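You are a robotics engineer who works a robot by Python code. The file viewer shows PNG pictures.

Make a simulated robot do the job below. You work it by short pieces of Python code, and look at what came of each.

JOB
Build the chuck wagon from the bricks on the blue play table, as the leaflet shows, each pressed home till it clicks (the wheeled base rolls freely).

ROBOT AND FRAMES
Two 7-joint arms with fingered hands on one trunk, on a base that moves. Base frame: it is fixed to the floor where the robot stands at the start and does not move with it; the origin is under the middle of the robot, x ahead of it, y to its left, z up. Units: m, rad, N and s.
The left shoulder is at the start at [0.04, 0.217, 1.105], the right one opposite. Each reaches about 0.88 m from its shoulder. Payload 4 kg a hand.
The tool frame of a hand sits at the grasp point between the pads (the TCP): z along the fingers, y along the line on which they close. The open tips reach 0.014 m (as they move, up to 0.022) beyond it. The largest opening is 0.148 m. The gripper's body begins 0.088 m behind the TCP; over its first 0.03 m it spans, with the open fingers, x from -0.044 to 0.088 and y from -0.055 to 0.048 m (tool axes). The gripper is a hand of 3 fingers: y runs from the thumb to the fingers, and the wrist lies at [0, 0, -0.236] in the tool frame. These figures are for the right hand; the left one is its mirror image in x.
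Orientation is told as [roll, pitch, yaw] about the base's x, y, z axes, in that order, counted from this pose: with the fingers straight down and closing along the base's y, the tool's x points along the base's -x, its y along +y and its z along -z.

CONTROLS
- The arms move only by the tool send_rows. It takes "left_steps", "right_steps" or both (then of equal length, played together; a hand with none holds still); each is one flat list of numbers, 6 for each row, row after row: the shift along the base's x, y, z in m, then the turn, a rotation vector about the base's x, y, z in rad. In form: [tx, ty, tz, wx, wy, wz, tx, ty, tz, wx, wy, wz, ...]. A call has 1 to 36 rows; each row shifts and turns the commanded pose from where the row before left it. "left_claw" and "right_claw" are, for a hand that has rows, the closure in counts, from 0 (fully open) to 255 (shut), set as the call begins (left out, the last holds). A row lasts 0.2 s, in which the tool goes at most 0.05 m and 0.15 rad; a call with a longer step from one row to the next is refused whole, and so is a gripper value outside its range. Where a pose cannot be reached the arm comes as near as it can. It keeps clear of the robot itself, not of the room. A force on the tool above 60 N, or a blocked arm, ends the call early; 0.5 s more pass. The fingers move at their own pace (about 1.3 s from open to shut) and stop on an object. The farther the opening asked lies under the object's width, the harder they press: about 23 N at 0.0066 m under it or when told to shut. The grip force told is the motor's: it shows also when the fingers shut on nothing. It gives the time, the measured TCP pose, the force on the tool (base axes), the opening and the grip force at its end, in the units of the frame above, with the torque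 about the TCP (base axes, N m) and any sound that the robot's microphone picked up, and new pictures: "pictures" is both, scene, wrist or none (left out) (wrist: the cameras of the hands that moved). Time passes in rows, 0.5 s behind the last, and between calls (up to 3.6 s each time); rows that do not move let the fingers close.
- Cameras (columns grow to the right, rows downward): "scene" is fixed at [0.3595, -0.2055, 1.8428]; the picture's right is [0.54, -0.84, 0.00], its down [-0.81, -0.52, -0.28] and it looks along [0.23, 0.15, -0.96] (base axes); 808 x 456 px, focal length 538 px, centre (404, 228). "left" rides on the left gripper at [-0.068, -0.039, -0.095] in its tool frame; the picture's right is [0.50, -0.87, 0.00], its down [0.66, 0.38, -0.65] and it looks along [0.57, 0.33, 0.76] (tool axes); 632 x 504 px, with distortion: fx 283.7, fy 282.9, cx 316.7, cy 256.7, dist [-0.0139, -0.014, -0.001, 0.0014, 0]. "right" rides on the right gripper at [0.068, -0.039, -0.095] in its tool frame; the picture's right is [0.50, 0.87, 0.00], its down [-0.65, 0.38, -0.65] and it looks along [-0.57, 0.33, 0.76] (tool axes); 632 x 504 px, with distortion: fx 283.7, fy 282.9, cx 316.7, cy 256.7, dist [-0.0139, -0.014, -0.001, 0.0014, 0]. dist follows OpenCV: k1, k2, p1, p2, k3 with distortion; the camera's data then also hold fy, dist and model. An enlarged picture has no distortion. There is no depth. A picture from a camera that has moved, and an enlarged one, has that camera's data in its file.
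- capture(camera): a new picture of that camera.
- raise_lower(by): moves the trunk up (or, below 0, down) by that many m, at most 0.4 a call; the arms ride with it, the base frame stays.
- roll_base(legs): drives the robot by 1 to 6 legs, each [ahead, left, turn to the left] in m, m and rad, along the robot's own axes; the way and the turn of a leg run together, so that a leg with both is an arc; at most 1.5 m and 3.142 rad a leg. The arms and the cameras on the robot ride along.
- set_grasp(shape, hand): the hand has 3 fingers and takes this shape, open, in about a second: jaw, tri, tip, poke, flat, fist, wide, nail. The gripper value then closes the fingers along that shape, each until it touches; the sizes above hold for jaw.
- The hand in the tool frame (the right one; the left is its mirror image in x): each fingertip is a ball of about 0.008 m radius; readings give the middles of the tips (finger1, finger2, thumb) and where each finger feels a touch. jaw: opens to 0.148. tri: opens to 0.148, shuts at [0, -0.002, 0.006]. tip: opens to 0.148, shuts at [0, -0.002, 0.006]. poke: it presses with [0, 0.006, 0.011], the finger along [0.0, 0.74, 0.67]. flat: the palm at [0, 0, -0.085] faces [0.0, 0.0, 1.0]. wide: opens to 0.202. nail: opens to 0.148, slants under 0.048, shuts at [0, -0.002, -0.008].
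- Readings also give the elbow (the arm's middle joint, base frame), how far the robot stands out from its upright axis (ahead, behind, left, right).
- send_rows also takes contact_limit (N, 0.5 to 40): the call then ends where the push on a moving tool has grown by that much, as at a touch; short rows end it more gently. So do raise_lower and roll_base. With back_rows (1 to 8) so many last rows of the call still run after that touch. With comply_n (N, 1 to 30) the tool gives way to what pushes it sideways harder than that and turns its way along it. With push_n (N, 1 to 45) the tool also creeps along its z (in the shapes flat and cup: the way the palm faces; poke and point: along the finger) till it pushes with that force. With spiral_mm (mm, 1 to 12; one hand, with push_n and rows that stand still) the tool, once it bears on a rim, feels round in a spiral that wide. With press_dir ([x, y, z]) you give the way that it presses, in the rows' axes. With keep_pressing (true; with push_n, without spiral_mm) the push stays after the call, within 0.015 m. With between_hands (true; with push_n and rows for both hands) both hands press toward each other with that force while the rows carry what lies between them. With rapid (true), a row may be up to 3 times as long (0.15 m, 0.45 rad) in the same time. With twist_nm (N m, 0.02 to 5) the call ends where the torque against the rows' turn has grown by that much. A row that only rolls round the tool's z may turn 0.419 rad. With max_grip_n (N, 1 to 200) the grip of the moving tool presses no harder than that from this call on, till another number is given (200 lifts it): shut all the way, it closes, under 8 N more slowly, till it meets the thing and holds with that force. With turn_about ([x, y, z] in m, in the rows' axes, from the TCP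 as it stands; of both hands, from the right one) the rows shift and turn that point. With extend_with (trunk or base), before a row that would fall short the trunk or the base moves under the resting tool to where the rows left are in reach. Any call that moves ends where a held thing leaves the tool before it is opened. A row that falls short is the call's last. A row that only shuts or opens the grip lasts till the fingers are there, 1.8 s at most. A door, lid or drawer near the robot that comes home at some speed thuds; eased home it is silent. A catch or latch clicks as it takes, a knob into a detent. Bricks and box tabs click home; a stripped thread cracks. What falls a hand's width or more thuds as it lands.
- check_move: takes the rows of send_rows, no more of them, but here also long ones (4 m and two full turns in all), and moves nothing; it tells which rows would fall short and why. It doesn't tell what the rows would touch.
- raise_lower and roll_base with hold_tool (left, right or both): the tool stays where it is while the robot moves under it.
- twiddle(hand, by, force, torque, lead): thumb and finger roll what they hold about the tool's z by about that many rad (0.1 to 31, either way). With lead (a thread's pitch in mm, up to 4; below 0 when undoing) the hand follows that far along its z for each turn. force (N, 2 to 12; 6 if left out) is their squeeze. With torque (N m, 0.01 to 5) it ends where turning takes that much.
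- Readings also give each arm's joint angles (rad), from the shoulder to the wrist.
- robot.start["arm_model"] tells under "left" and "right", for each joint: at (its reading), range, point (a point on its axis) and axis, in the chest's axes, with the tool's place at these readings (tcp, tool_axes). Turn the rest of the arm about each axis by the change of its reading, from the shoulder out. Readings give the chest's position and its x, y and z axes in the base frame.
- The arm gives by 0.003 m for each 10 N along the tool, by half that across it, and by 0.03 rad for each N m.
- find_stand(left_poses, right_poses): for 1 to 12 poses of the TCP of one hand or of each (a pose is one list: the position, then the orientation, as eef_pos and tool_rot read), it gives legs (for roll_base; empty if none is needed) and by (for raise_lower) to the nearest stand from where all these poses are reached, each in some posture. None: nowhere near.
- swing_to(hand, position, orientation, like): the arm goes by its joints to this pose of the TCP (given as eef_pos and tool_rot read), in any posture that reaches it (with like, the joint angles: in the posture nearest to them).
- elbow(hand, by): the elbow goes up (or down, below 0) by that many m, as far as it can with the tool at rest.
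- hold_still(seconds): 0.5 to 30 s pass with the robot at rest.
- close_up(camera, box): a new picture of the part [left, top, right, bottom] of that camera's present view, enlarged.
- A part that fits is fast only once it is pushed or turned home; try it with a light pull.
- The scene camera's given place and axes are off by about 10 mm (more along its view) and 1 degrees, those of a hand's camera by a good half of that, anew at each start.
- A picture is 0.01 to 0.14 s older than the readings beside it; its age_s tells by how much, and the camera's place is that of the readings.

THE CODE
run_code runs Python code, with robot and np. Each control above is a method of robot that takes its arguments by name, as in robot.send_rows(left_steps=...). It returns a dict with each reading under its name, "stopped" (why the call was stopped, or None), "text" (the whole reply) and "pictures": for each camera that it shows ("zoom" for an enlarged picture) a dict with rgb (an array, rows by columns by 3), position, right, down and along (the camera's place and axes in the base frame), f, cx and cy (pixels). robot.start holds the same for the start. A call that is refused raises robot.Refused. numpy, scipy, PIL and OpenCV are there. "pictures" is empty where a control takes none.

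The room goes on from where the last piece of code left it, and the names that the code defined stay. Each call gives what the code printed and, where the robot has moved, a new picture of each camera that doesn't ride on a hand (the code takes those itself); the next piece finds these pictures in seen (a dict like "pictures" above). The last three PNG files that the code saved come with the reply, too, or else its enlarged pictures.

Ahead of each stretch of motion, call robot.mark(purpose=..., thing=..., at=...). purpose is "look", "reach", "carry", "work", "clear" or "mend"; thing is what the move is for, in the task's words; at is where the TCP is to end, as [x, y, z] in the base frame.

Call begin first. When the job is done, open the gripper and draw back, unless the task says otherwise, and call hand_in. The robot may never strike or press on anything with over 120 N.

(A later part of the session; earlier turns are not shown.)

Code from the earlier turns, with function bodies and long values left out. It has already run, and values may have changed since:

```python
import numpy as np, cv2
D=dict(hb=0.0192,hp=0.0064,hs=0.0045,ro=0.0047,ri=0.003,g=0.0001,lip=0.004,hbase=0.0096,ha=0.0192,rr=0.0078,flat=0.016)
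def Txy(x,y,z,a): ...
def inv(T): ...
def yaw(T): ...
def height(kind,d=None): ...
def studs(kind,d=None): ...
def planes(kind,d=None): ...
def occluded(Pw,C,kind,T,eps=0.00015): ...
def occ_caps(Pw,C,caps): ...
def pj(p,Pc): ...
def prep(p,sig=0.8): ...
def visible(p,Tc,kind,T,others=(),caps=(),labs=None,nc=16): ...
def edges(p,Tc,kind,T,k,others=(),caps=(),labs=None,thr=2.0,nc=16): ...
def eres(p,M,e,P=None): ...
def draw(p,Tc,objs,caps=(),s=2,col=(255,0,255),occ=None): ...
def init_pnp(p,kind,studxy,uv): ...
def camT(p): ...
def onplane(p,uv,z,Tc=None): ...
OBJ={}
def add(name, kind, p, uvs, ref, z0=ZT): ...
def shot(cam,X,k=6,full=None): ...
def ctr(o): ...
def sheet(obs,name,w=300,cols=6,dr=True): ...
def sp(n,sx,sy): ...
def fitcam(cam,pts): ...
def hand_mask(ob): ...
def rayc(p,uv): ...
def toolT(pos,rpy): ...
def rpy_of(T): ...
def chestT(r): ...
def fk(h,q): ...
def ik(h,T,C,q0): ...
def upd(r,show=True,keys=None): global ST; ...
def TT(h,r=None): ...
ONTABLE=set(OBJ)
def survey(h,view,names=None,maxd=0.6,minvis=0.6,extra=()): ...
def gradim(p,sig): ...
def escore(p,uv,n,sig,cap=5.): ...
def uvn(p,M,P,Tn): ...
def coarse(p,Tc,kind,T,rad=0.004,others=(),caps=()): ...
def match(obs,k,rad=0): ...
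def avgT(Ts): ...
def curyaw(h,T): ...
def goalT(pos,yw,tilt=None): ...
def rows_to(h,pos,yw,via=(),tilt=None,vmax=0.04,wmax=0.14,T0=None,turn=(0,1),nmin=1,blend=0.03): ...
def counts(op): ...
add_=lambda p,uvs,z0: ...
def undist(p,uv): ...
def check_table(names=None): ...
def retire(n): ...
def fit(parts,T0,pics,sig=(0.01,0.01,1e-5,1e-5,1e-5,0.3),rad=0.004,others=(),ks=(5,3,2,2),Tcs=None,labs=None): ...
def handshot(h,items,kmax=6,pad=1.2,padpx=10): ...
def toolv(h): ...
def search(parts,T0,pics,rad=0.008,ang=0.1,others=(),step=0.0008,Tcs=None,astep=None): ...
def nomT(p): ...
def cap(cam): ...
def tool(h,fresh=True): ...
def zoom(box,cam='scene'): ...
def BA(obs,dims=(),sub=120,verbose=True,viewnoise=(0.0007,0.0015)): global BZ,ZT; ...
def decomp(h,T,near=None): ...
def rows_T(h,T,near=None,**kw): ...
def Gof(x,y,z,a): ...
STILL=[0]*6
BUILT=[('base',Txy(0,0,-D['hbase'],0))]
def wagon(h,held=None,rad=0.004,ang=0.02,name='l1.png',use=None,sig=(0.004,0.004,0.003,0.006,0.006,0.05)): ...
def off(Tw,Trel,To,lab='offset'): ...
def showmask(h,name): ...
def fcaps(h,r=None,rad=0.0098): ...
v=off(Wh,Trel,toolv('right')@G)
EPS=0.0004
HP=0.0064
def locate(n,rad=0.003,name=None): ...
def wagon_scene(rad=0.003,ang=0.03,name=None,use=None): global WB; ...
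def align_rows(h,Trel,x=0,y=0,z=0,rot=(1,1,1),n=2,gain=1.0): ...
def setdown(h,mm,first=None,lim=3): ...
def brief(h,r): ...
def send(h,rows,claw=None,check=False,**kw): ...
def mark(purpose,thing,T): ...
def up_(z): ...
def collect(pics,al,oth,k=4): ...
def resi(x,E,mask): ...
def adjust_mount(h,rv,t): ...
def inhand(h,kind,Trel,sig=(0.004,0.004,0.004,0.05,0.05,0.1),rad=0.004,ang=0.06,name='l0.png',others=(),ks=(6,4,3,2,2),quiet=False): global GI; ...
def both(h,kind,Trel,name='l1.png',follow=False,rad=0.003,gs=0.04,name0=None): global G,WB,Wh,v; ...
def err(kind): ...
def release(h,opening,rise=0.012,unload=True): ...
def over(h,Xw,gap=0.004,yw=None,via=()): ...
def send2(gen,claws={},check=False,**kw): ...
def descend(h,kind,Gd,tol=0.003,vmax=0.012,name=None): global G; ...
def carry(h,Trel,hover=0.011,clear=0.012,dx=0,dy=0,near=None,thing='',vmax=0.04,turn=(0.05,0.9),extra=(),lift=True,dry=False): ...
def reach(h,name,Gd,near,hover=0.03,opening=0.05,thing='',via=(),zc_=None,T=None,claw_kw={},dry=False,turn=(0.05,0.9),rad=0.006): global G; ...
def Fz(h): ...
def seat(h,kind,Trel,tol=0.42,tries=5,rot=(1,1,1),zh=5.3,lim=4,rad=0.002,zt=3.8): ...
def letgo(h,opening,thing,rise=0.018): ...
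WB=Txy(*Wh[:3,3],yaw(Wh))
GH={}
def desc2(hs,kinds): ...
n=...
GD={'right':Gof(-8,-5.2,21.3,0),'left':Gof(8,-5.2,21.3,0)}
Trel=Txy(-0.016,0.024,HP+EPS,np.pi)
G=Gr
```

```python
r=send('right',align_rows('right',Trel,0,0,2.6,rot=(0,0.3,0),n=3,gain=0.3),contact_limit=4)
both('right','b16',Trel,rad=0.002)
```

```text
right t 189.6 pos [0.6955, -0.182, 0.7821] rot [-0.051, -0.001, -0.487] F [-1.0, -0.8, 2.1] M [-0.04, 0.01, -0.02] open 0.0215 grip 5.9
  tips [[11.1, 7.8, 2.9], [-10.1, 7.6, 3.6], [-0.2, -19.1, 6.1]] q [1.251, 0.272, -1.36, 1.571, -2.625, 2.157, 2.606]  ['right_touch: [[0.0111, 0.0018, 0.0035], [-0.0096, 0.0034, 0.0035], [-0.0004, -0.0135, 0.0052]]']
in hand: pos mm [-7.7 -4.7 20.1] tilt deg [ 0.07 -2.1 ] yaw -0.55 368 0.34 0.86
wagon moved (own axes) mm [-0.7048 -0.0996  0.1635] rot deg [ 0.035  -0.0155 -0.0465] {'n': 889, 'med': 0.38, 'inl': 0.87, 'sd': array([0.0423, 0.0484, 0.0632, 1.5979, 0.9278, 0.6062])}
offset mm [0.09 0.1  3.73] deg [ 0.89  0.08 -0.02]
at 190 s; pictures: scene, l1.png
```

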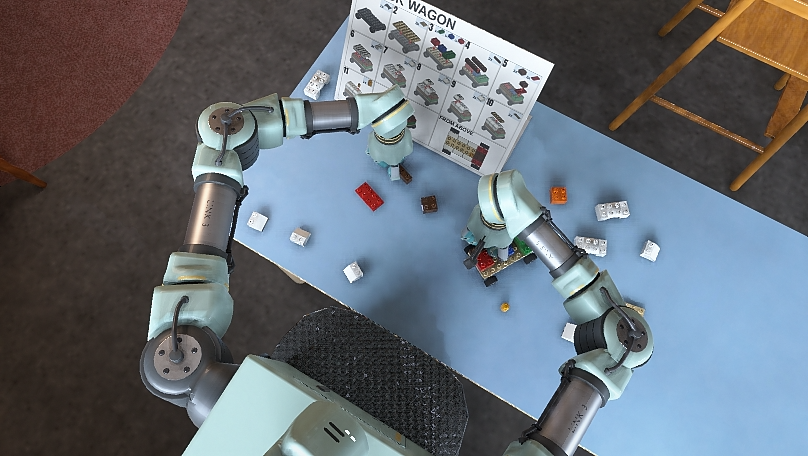

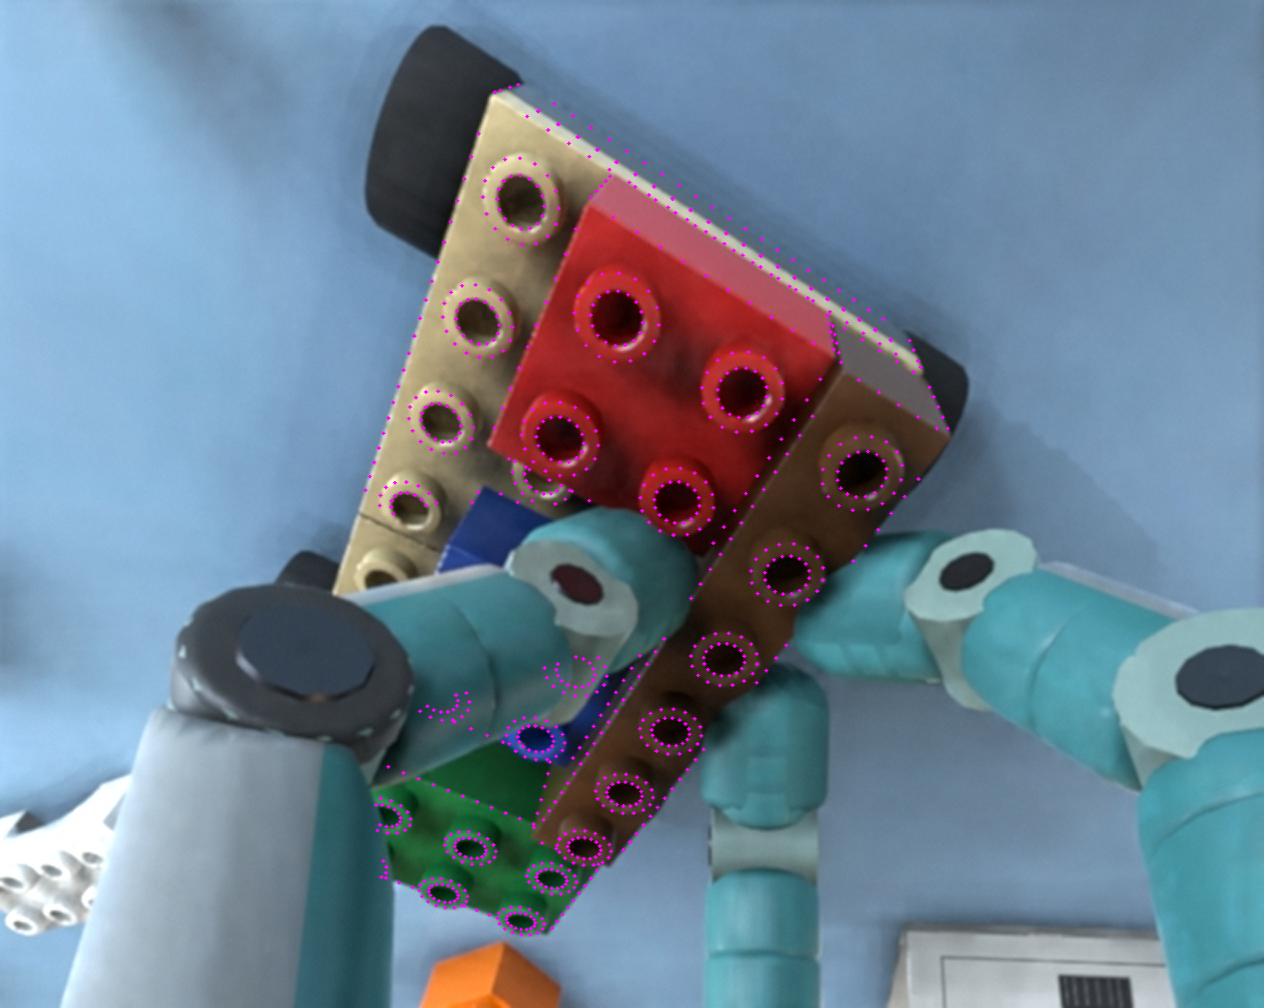

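```python
mark('work','brown 1x6 brick',WB@Trel@inv(G))
r=send('right',[STILL]*9,claw=counts(0.012),max_grip_n=22,push_n=23,press_dir=[0,0,-1])
both('right','b16',Trel,rad=0.004)
```

```text
right t 192.5 pos [0.696, -0.1819, 0.7747] rot [-0.053, -0.004, -0.486] F [-1.3, -2.2, 23.3] M [-0.19, 0.09, 0.02] open 0.0218 grip 22.0
  tips [[6.3, 8.3, 1.2], [-5.5, 7.7, 1.2], [-0.2, -17.8, 4.8]] q [1.241, 0.269, -1.365, 1.553, -2.632, 2.143, 2.602]  ['right_touch: [-, -, [-0.0001, -0.0135, 0.0063]]', 'heard: click']
in hand: pos mm [-7.7 -4.7 17.2] tilt deg [-0.28 -2.78] yaw -0.57 362 0.36 0.87
wagon moved (own axes) mm [ 0.3866 -0.2451 -0.7309] rot deg [-0.0321  0.0267  0.0678] {'n': 861, 'med': 0.38, 'inl': 0.89, 'sd': array([0.0421, 0.0491, 0.0601, 1.5867, 0.8852, 0.6096])}
offset mm [0.07 0.04 0.17] deg [ 0.25 -0.01 -0.02]
at 193 s; pictures: scene, l1.png
```

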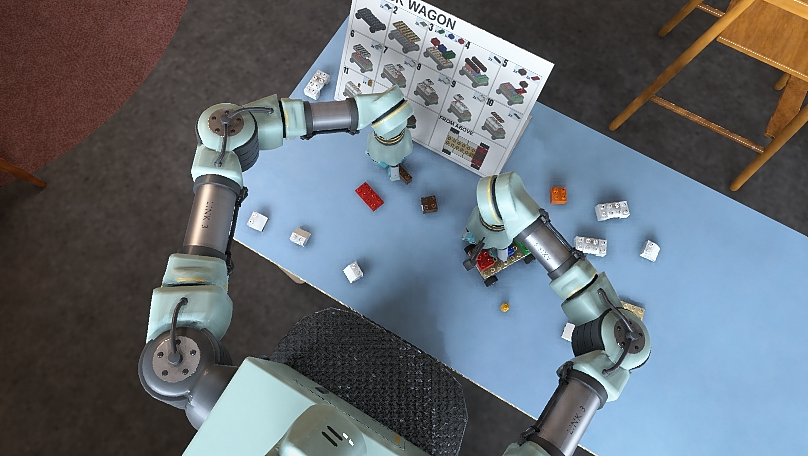

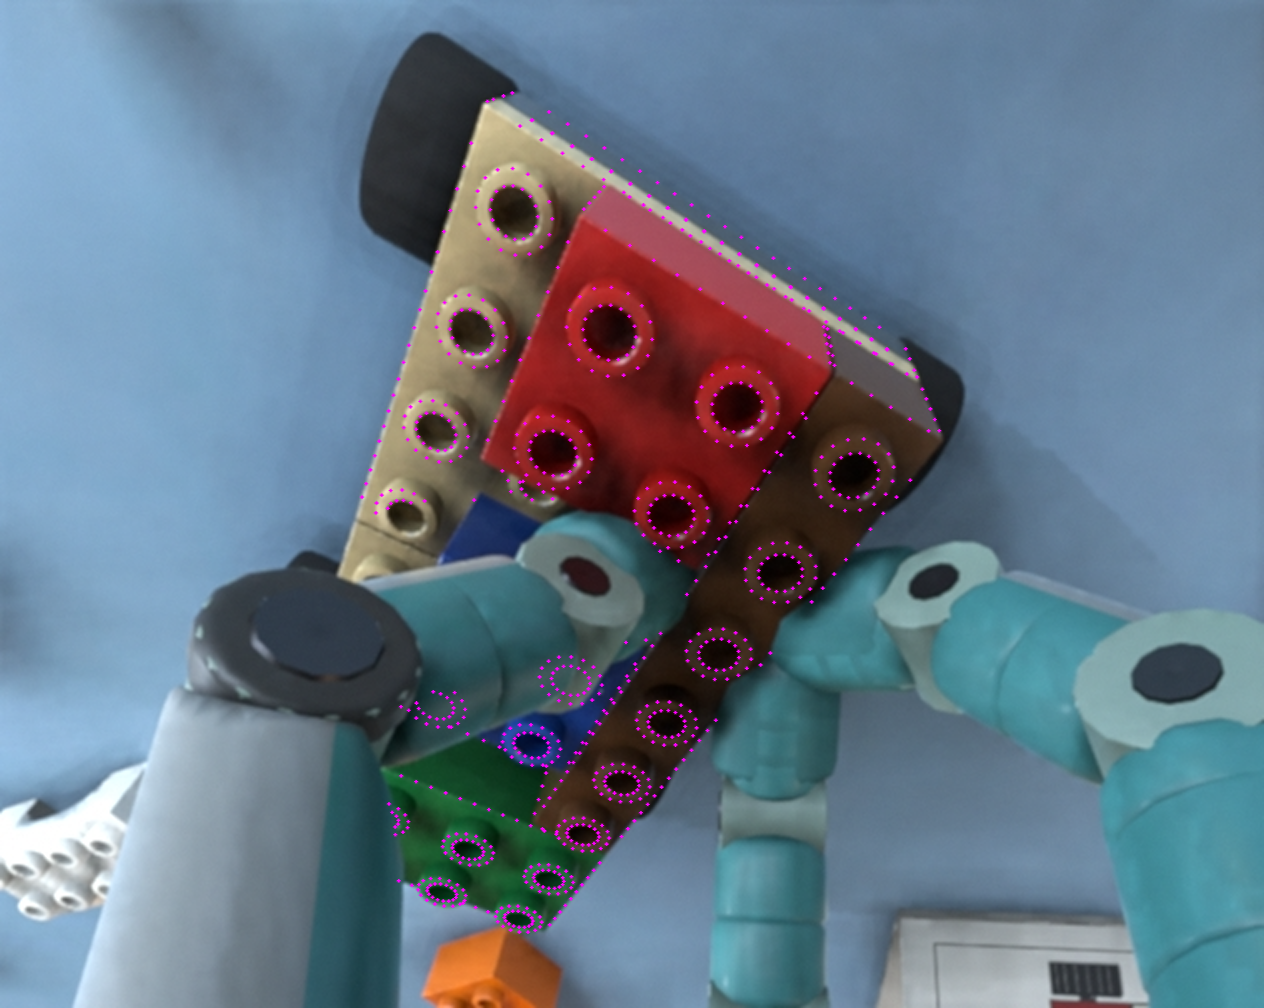

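```python
BUILT.append(('b16',Trel));ONTABLE.discard('wA')
def letgo(h,opening,thing,rise=0.018,k=0.00047):
    f=Fz(h);mark('clear',thing,toolv(h)[:3,3]+up_(rise))
    if f>3: send(h,[[0,0,k*(f-1.5)/2,0,0,0]]*2)
    return send(h,[[0,0,0.002,0,0,0],[0,0,0.006,0,0,0],[0,0,rise-0.008,0,0,0]],claw=counts(opening))
r=letgo('right',0.034,'brown 1x6 brick',rise=0.026)
Wh=wagon('right',rad=0.005);WB=Txy(*Wh[:3,3],yaw(Wh))
```

```text
right t 193.4 pos [0.6964, -0.1834, 0.7761] rot [-0.052, -0.002, -0.488] F [-1.3, -0.8, 3.2] M [-0.03, -0.02, 0.01] open 0.0211 grip 22.0
  tips [[6.0, 7.9, 1.9], [-5.1, 7.8, 1.6], [-0.2, -16.9, 5.6]] q [1.243, 0.272, -1.365, 1.566, -2.628, 2.147, 2.606]  ['right_touch: [-, -, [-0.0004, -0.0129, 0.0045]]']
right t 194.6 pos [0.6966, -0.1832, 0.8012] rot [-0.052, -0.002, -0.486] F [0.3, -0.5, -0.9] M [-0.02, 0.0, -0.03] open 0.0337 grip 0.1
  tips [[19.5, 11.9, 4.4], [-19.4, 11.7, 4.5], [0.4, -23.7, 4.8]] q [1.29, 0.278, -1.356, 1.587, -2.604, 2.185, 2.604]  []
wagon moved (own axes) mm [ 0.8278 -0.2614 -0.2256] rot deg [-0.0835  0.0323  0.2416] {'n': 1365, 'med': 0.37, 'inl': 0.87, 'sd': array([0.0399, 0.0405, 0.0569, 1.4179, 0.9291, 0.5251])}
at 195 s; pictures: scene, l1.png
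```

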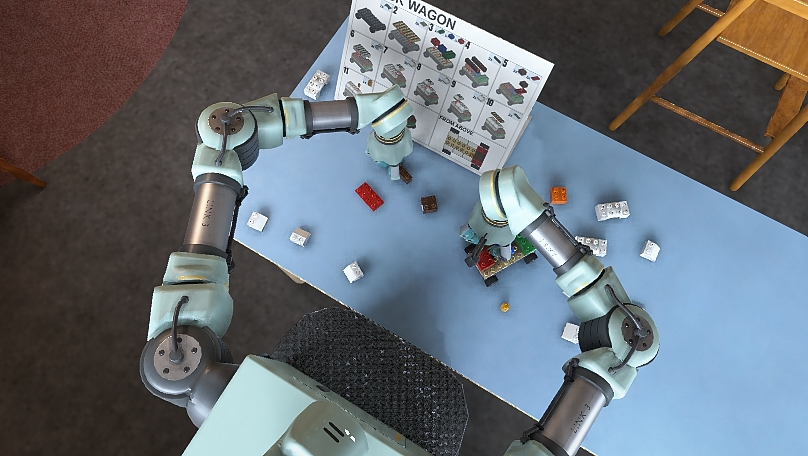

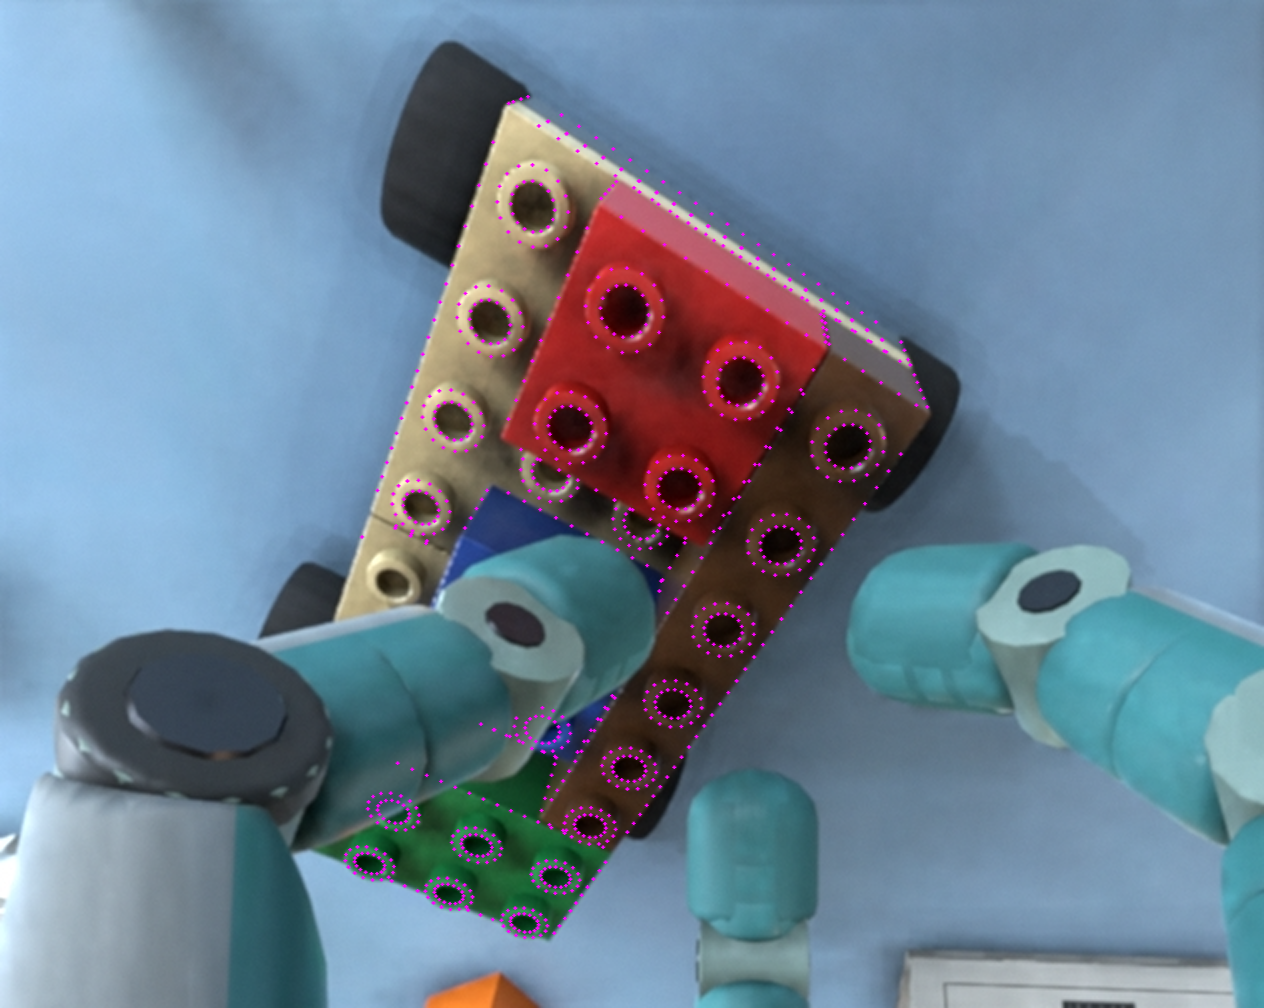

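```python
cap('left');G=inhand('left','b16',GH['left'],rad=0.002,name=None)
Trel=Txy(-0.016,-0.024,HP+EPS,0)
GD['right']=Gof(0,13.6,21.3,0)
Ta=OBJ['a2']['T'];print(np.degrees(decomp('right',Ta@inv(GD['right']),np.radians(115))[1]))
Hr=Ta@inv(GD['right']);Hr[2,3]+=0.032
pr=toolv('right')[:3,3];T0r=toolv('right')
rr=rows_T('right',Hr,near=np.radians(115),via=[pr+[0,-0.005,0.025],Hr[:3,3]+[-0.015,0.03,0.045]],T0=T0r,turn=(0.03,1))
rl=carry('left',Trel,hover=0.0175,dx=-0.003,dy=-0.004,near=np.radians(153),clear=0.010,dry=True)
n=max(len(rr),len(rl)+5);rl=np.vstack([np.zeros((n-len(rl),6)),rl])
Pl=toolv('left')[:3,3]+np.cumsum(rl[:,:3],0);Pr=pr+np.cumsum(np.vstack([rr,np.zeros((n-len(rr),6))])[:,:3],0)
print(len(rr),n,np.linalg.norm(Pl-Pr,axis=1).round(2))
send2({'right':lambda n:rr,'left':lambda n:rl},check=True)
```

```text
in hand: pos mm [ 7.5 -3.8 20. ] tilt deg [ 0.74 -2.2 ] yaw -0.16 390 0.26 0.91
115.3142908972146
goal (array([ 0.6659, -0.2381,  0.795 ]), np.float64(2.6661513525881224), array([ 0.0283, -0.0292,  0.0002])) 14
check: left hand would fall short: row 8, 9, 10, 11, 12, 13, 14 (row 8: the arm would meet the other arm; short by 0.019 m and 0.07 rad; no clear posture reaches the last pose from here; it does with the base 0.1 m ahead and 0.0 to the left; it does with the tool turned by [0.157, -0.506, -0.017] rad about the base axes; with extend_with the robot looks for a place from which the rows are in reach)
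left fingertips at the last pose, as now bent (base frame): [[0.653, -0.243, 0.791], [0.672, -0.253, 0.791], [0.675, -0.224, 0.791]]
Traceback (most recent call last):
  File "code105", line 9, in <module>
    rl=carry('left',Trel,hover=0.0175,dx=-0.003,dy=-0.004,near=np.radians(153),clear=0.010,dry=True)
  File "code70", line 10, in carry
    assert send(h,rows,check=True)
           ~~~~^^^^^^^^^^^^^^^^^^^
AssertionError
at 195 s; pictures: scene, 676_zoom.png
```

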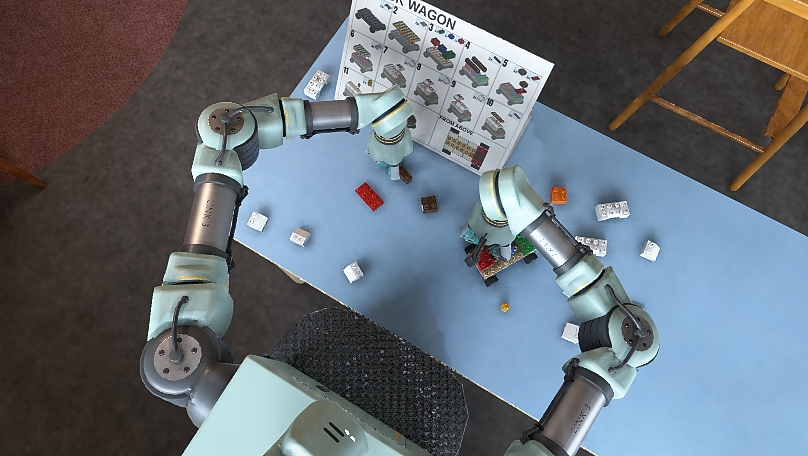

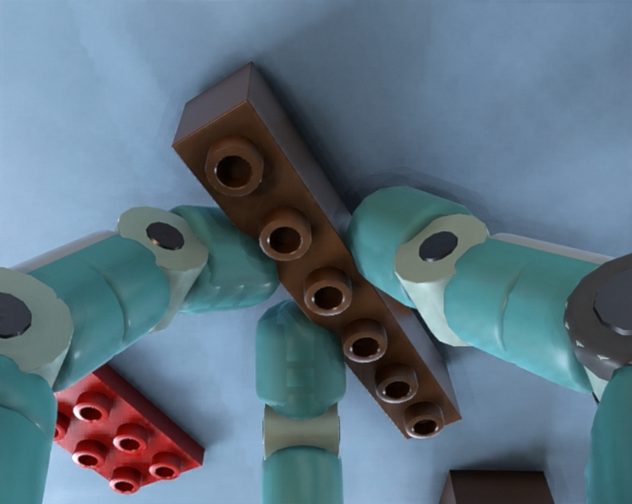

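```python
def carry(h,Trel,hover=0.011,clear=0.012,dx=0,dy=0,near=None,thing='',vmax=0.04,turn=(0.05,0.9),extra=(),lift=True,dry=False):
    Tg=WB@Txy(dx,dy,hover,0)@Trel@inv(G);T0=toolv(h)
    top=WB[2,3]+max(T[2,3]+height(k) for k,T in BUILT)+D['hs']
    zc_=max(top+clear+G[2,3],Tg[2,3]+0.004)
    u=Tg[:3,3]-T0[:3,3];u[2]=0;L=np.linalg.norm(u);u/=L
    first=np.r_[T0[:2,3]+0.008*u[:2],zc_] if lift else np.r_[T0[:2,3]+min(0.08,L/3)*u[:2],zc_]
    rows=rows_T(h,Tg,near=near,via=[first]+list(extra)+[np.r_[Tg[:2,3]-0.003*u[:2],zc_]],vmax=vmax,turn=turn,blend=0.025,T0=T0)
    print('goal',decomp(h,Tg,near),len(rows))
    if dry: return rows
    assert send(h,rows,check=True)
    mark('carry',thing,WB@Trel@inv(G));return send(h,rows)
def pair(rr,rl,delay_l=0,delay_r=0,claws={},check=False,**kw):
    rr=np.vstack([np.zeros((delay_r,6)),rr]);rl=np.vstack([np.zeros((delay_l,6)),rl]);n=max(len(rr),len(rl))
    P=[toolv(h)[:3,3]+np.cumsum(np.vstack([x,np.zeros((n-len(x),6))])[:,:3],0) for h,x in(('right',rr),('left',rl))]
    print('rows',len(rr),len(rl),'least distance',np.linalg.norm(P[0]-P[1],axis=1).min().round(3))
    return send2({'right':lambda n:rr,'left':lambda n:rl},claws,check=check,**kw)
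rl=carry('left',Trel,hover=0.0175,dx=-0.003,dy=-0.004,near=np.radians(153),clear=0.010,dry=True)
pair(rr,rl,delay_l=max(0,len(rr)-len(rl)),check=True)
```

```text
goal (array([ 0.6659, -0.2381,  0.795 ]), np.float64(2.6661513525881224), array([ 0.0283, -0.0292,  0.0002])) 14
rows 23 23 least distance 0.213
at 195 s; pictures: scene
```

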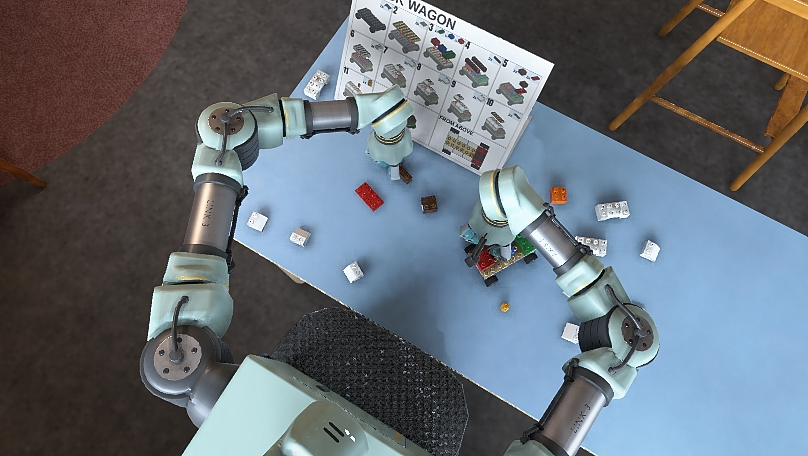

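```python
mark('carry','brown 1x6 brick',WB@Trel@inv(G))
r=pair(rr,rl,delay_l=len(rr)-len(rl)-2,claws={'right':counts(0.084)})
Gl=G;GH['right']=inhand('right','arch',inv(toolv('right'))@OBJ['a2']['T'],rad=0.006,name='l0.png');G=Gl
both('left','b16',Trel,rad=0.004)
```

```text
rows 23 21 least distance 0.203
right t 200.7 pos [0.8347, -0.3673, 0.7723] rot [-0.005, -0.001, 2.012] F [-0.8, -0.6, -0.9] M [-0.01, -0.01, 0.06] open 0.0837 grip 0.2
  tips [[43.5, 25.2, 6.1], [-42.0, 24.2, 5.3], [0.7, -49.9, 5.9]] q [1.477, 0.476, -1.712, 1.056, -2.044, 1.628, -0.293]  []
left t 200.7 pos [0.6684, -0.2388, 0.7954] rot [-0.041, 0.01, 2.665] F [-0.3, -0.1, -0.2] M [0.01, -0.02, 0.02] open 0.0219 grip 5.7
  tips [[-10.0, 8.7, 3.6], [11.4, 9.1, 3.9], [0.2, -18.2, 5.2]] q [1.363, -0.045, -1.517, 1.433, -2.48, 1.995, 1.854]  ['left_touch: [[-0.0103, 0.0037, 0.0055], [0.011, 0.0027, 0.0056], [-0.0006, -0.0114, 0.0048]]']
in hand: pos mm [-0.5 12.3 52.6] tilt deg [ 0.16 -0.1 ] yaw -0.0 445 0.25 0.93
in hand: pos mm [ 7.8 -3.8 20. ] tilt deg [ 0.42 -2.48] yaw -0.34 389 0.28 0.93
wagon moved (own axes) mm [0.0954 1.5742 0.9242] rot deg [-0.1604  0.0734 -0.0123] {'n': 1004, 'med': 0.31, 'inl': 0.88, 'sd': array([0.0506, 0.0475, 0.0614, 1.4397, 1.2377, 0.5714])}
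offset mm [-1.28 -4.62 16.74] deg [ 0.05 -0.19  0.16]
at 201 s; pictures: scene, l0.png, l1.png
```

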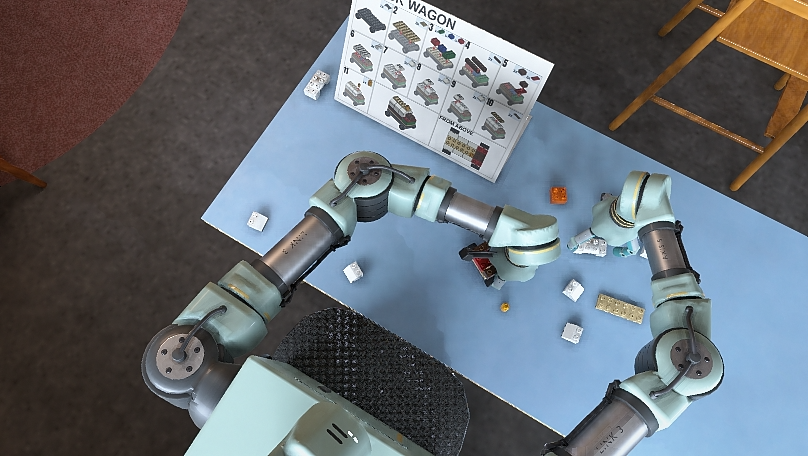

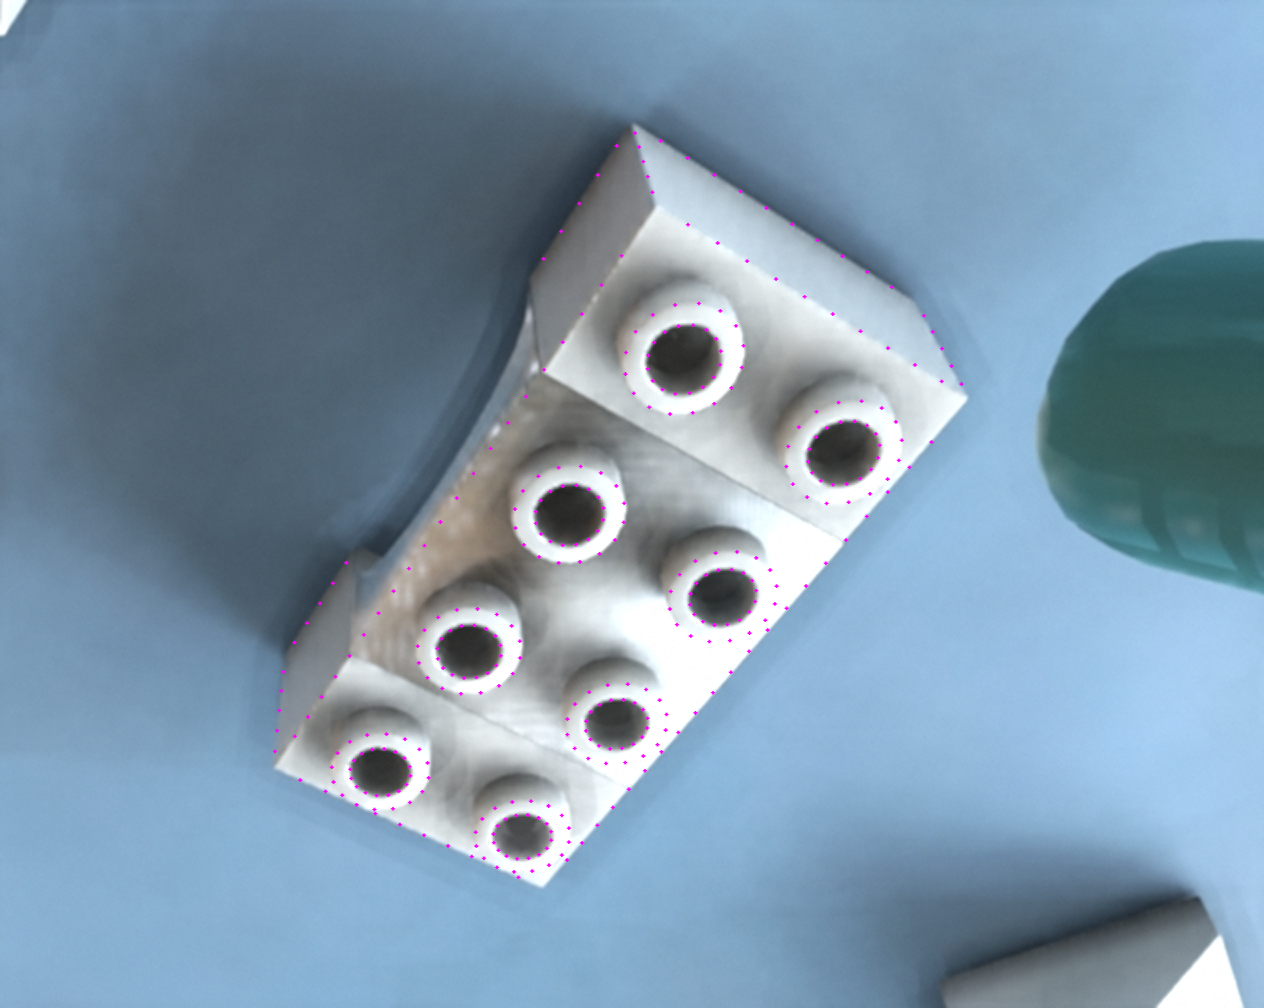

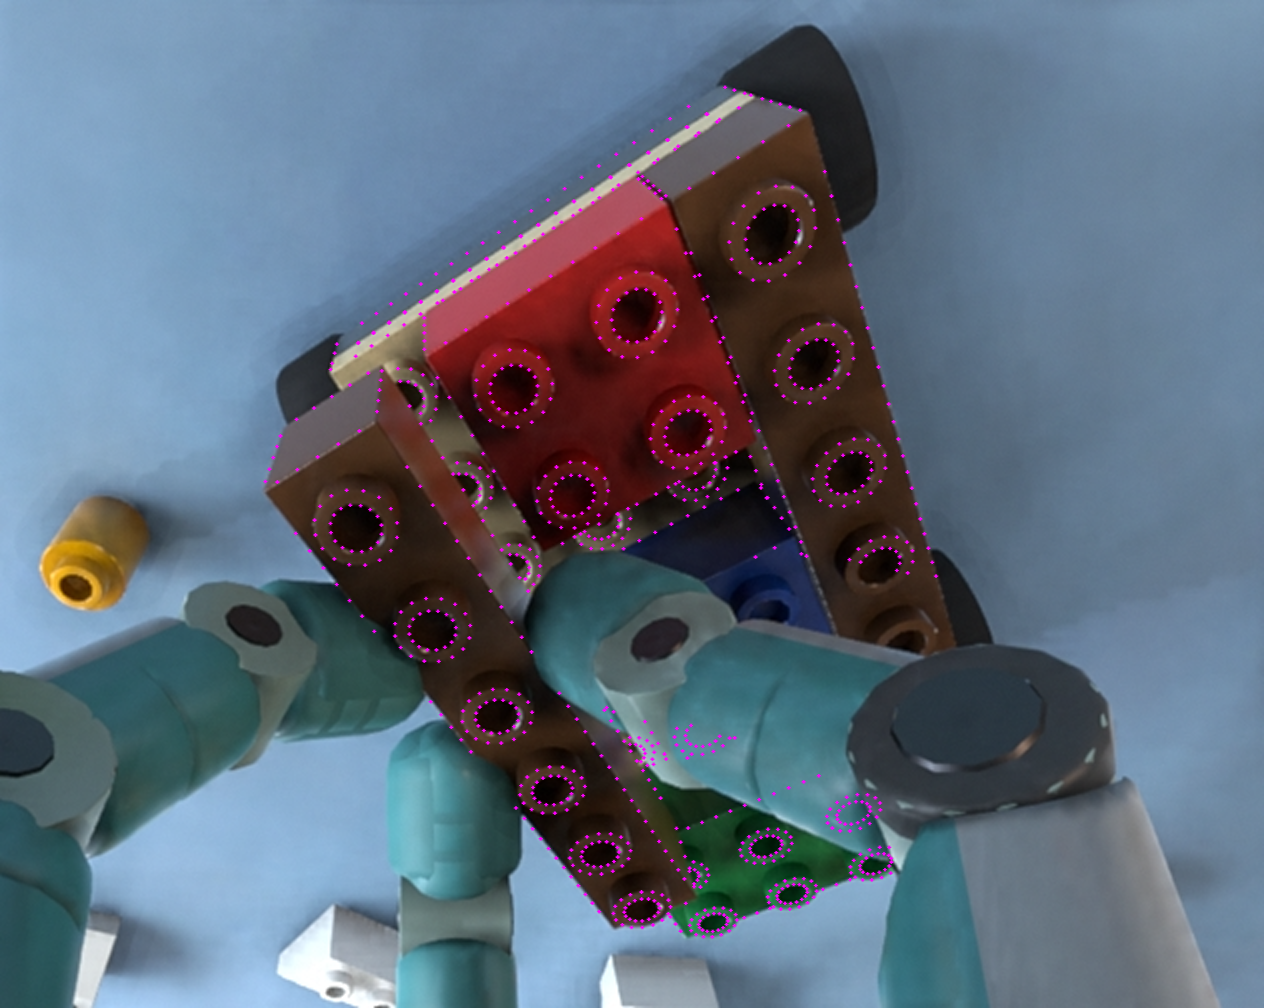

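```python
r=send('left',align_rows('left',Trel,-0.6,-0.9,6.2,rot=(0,0.5,0.8),n=3),contact_limit=2.5)
both('left','b16',Trel,rad=0.003,name=None)
if v[2]<8 and abs(v[0])<2 and abs(v[1])<2.5 and Fz('left')<1.5:
    r=send('left',align_rows('left',Trel,-0.1,-0.1,5.2,rot=(0.7,0.5,0.8),n=2,gain=0.85))
    both('left','b16',Trel,rad=0.002)
```

```text
left t 201.8 pos [0.6682, -0.2374, 0.784] rot [-0.041, 0.01, 2.665] F [0.3, -0.5, -0.3] M [0.04, -0.01, -0.01] open 0.0219 grip 6.0
  tips [[-10.0, 8.7, 3.6], [11.4, 9.1, 3.9], [0.2, -18.2, 5.2]] q [1.333, -0.044, -1.506, 1.422, -2.513, 2.0, 1.834]  ['left_touch: [[-0.0096, 0.0035, 0.0058], [0.0109, 0.0032, 0.0048], [-0.0002, -0.0115, 0.0049]]']
in hand: pos mm [ 7.6 -4.1 19.9] tilt deg [ 0.57 -1.88] yaw -0.27 386 0.27 0.93
wagon moved (own axes) mm [-0.7551 -1.2255 -1.3387] rot deg [-0.0556  0.0315 -0.0035] {'n': 924, 'med': 0.28, 'inl': 0.9, 'sd': array([0.0532, 0.05  , 0.0556, 1.5237, 1.3061, 0.5562])}
offset mm [-0.77 -1.76  6.65] deg [0.47 0.04 0.1 ]
left t 202.3 pos [0.67, -0.2368, 0.7842] rot [-0.041, 0.01, 2.665] F [0.6, 0.3, -1.2] M [-0.01, 0.0, 0.02] open 0.0219 grip 5.8
  tips [[-10.0, 8.7, 3.6], [11.4, 9.1, 3.9], [0.2, -18.2, 5.2]] q [1.333, -0.04, -1.506, 1.424, -2.513, 2.0, 1.834]  ['left_touch: [[-0.0102, 0.0024, 0.0059], [0.0109, 0.0029, 0.0047], [-0.0003, -0.0118, 0.0054]]']
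in hand: pos mm [ 7.7 -3.9 20. ] tilt deg [ 0.48 -2.25] yaw -0.29 366 0.23 0.92
wagon moved (own axes) mm [0.5605 1.0186 0.4307] rot deg [-0.0451  0.0416 -0.0027] {'n': 924, 'med': 0.29, 'inl': 0.9, 'sd': array([0.0517, 0.0497, 0.0544, 1.5097, 1.2755, 0.5416])}
offset mm [-0.78 -1.    6.04] deg [ 0.12 -0.08  0.11]
at 202 s; pictures: scene, l1.png
```

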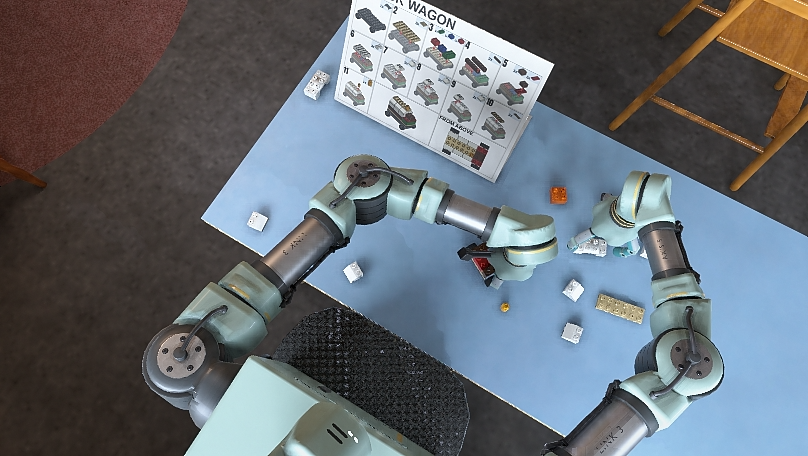

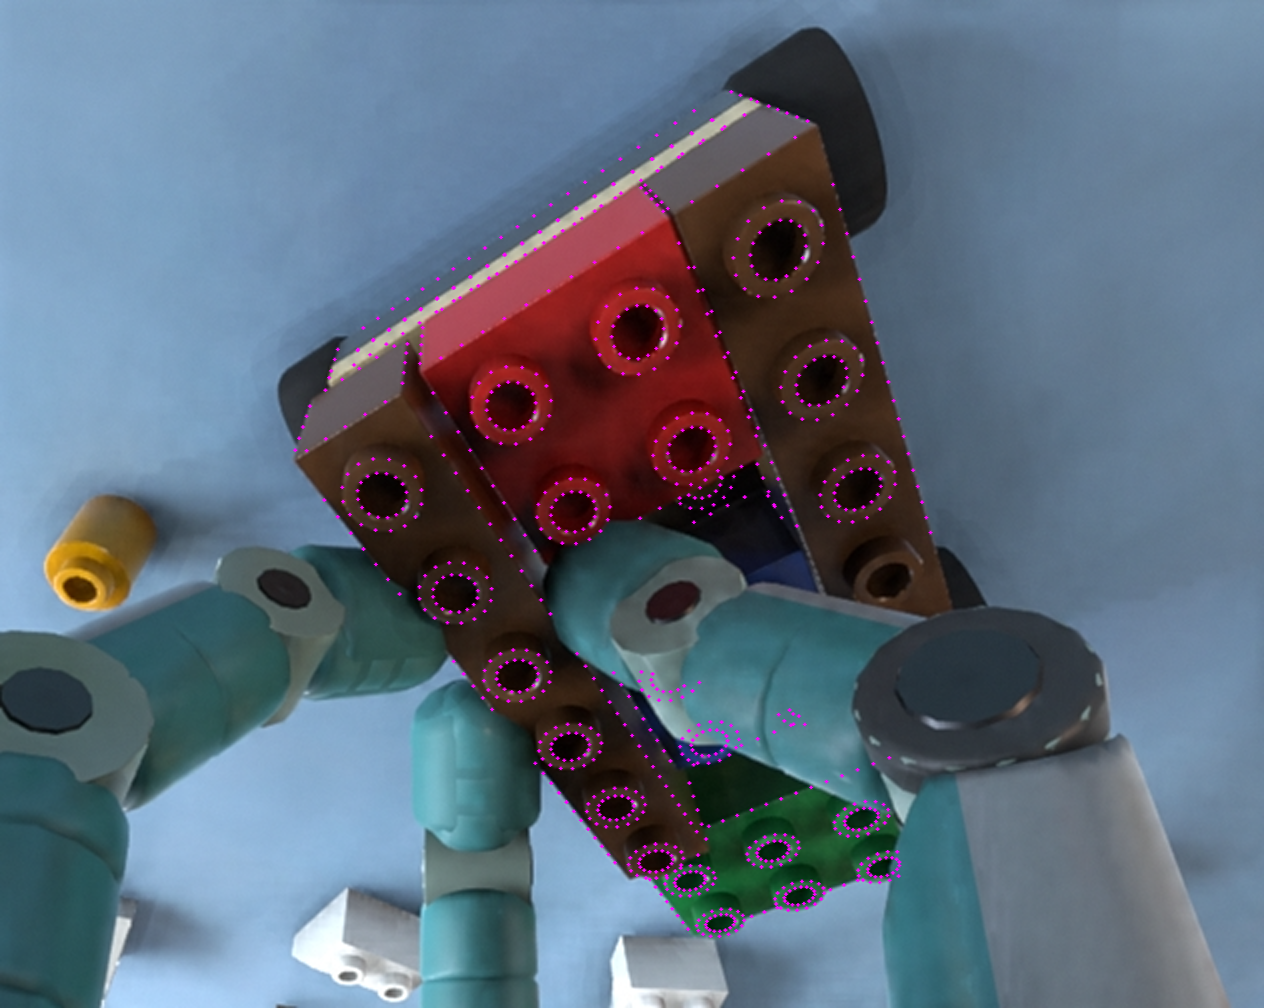

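```python
r=send('left',align_rows('left',Trel,0,0,5.0,rot=(0,0,0),n=1,gain=1.0))
both('left','b16',Trel,rad=0.002,name=None)
print(seat('left','b16',Trel,tries=2,rot=(0,0,1)))
```

```text
left t 202.9 pos [0.6722, -0.2351, 0.7825] rot [-0.041, 0.01, 2.665] F [-1.3, 0.0, 0.6] M [0.02, 0.02, -0.03] open 0.0218 grip 6.3
  tips [[-10.0, 8.7, 3.6], [11.4, 9.1, 3.9], [0.2, -18.2, 5.2]] q [1.332, -0.04, -1.508, 1.417, -2.513, 1.995, 1.829]  ['left_touch: [[-0.0101, 0.0032, 0.0058], [0.0109, 0.0031, 0.0053], [-0.0002, -0.012, 0.004]]']
in hand: pos mm [ 7.8 -3.8 20. ] tilt deg [ 0.47 -1.87] yaw -0.23 365 0.26 0.92
wagon moved (own axes) mm [-0.047  -0.1341 -0.19  ] rot deg [-0.0182  0.048  -0.0346] {'n': 954, 'med': 0.28, 'inl': 0.9, 'sd': array([0.0507, 0.0495, 0.0533, 1.48  , 1.2468, 0.531 ])}
offset mm [-0.05  0.58  4.67] deg [ 0.44 -0.05  0.04]
left t 203.2 pos [0.6723, -0.235, 0.7823] rot [-0.041, 0.01, 2.665] F [0.4, -1.3, 1.3] M [0.01, 0.02, -0.02] open 0.0217 grip 5.6
  tips [[-10.0, 8.7, 3.6], [11.4, 9.1, 3.9], [0.2, -18.2, 5.2]] q [1.332, -0.04, -1.508, 1.417, -2.513, 1.995, 1.829]  ['left_touch: [[-0.0104, 0.0036, 0.0056], [0.0107, 0.0032, 0.0048], [-0.0001, -0.0123, 0.0048]]']
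in hand: pos mm [ 7.6 -3.8 20.1] tilt deg [ 0.9  -1.62] yaw -0.18 362 0.25 0.92
wagon moved (own axes) mm [ 0.058   0.0285 -0.0046] rot deg [-0.0229  0.0505  0.0149] {'n': 961, 'med': 0.28, 'inl': 0.91, 'sd': array([0.0501, 0.0495, 0.0531, 1.4717, 1.2296, 0.5323])}
offset mm [-0.24  0.66  4.4 ] deg [0.7  0.37 0.01]
left t 203.7 pos [0.6722, -0.2353, 0.7826] rot [-0.04, 0.008, 2.666] F [-1.0, -0.4, -0.7] M [0.0, 0.03, -0.01] open 0.0217 grip 6.2
  tips [[-10.0, 8.7, 3.6], [11.4, 9.1, 3.9], [0.2, -18.2, 5.2]] q [1.332, -0.04, -1.508, 1.417, -2.513, 1.995, 1.829]  ['left_touch: [[-0.01, 0.0028, 0.0043], [0.0109, 0.0031, 0.0055], [-0.0004, -0.0117, 0.0044]]']
in hand: pos mm [ 7.6 -3.8 20.1] tilt deg [ 0.89 -2.06] yaw 0.01 365 0.25 0.92
wagon moved (own axes) mm [-0.0278 -0.1096  0.0225] rot deg [-0.0559  0.1024 -0.0026] {'n': 953, 'med': 0.28, 'inl': 0.9, 'sd': array([0.0508, 0.0495, 0.0532, 1.4805, 1.2496, 0.5298])}
offset mm [-0.29  0.38  4.61] deg [ 0.27  0.37 -0.14]
False
at 204 s; pictures: scene, l1.png
```

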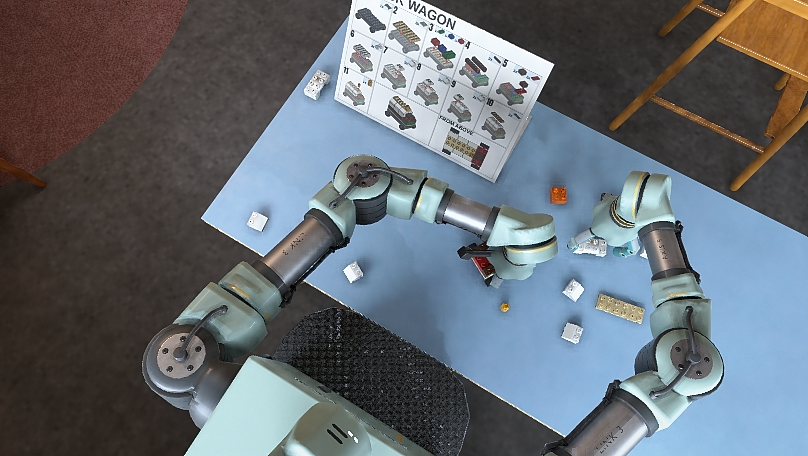

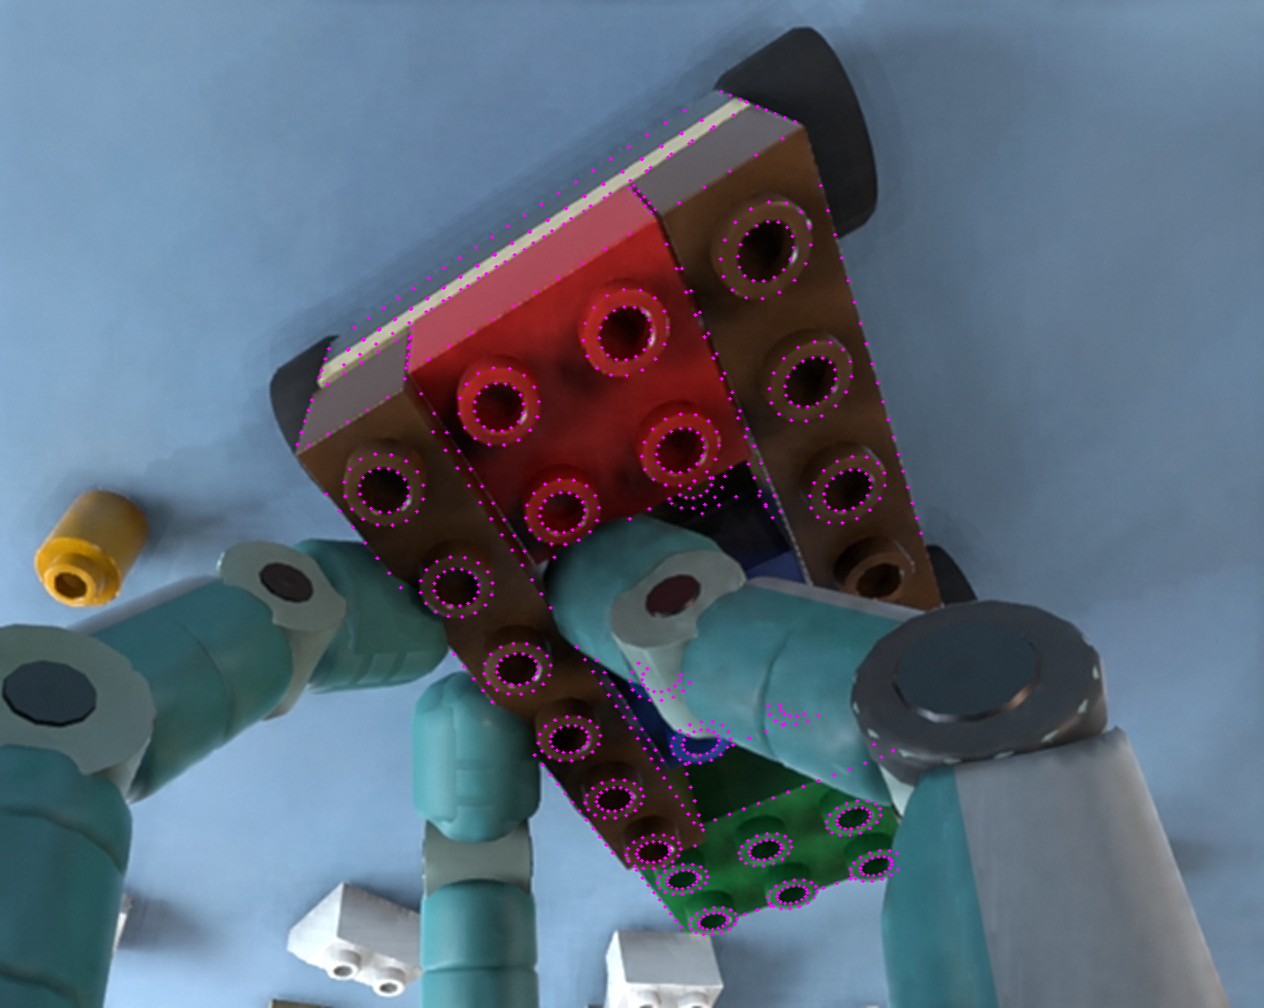

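```python
r=send('left',align_rows('left',Trel,0,0,2.5,rot=(0,0,0),n=3,gain=0.5),contact_limit=4)
both('left','b16',Trel,rad=0.002)
```

```text
left t 204.5 pos [0.6717, -0.2353, 0.7816] rot [-0.041, 0.007, 2.665] F [-0.3, 0.7, 0.6] M [0.07, -0.01, -0.01] open 0.0217 grip 6.2
  tips [[-10.0, 8.7, 3.6], [11.4, 9.1, 3.9], [0.2, -18.2, 5.2]] q [1.33, -0.042, -1.508, 1.412, -2.513, 1.993, 1.829]  ['left_touch: [[-0.0098, 0.0025, 0.0048], [0.0108, 0.0029, 0.0045], [0.0, -0.0127, 0.0055]]']
in hand: pos mm [ 7.7 -3.8 20. ] tilt deg [ 0.46 -1.95] yaw -0.21 362 0.24 0.92
wagon moved (own axes) mm [ 0.7178 -0.0874  0.4419] rot deg [0.0037 0.1096 0.0676] {'n': 942, 'med': 0.27, 'inl': 0.9, 'sd': array([0.0509, 0.05  , 0.053 , 1.491 , 1.2612, 0.5483])}
offset mm [-0.04  0.08  3.73] deg [ 0.39 -0.1   0.01]
at 205 s; pictures: scene, l1.png
```

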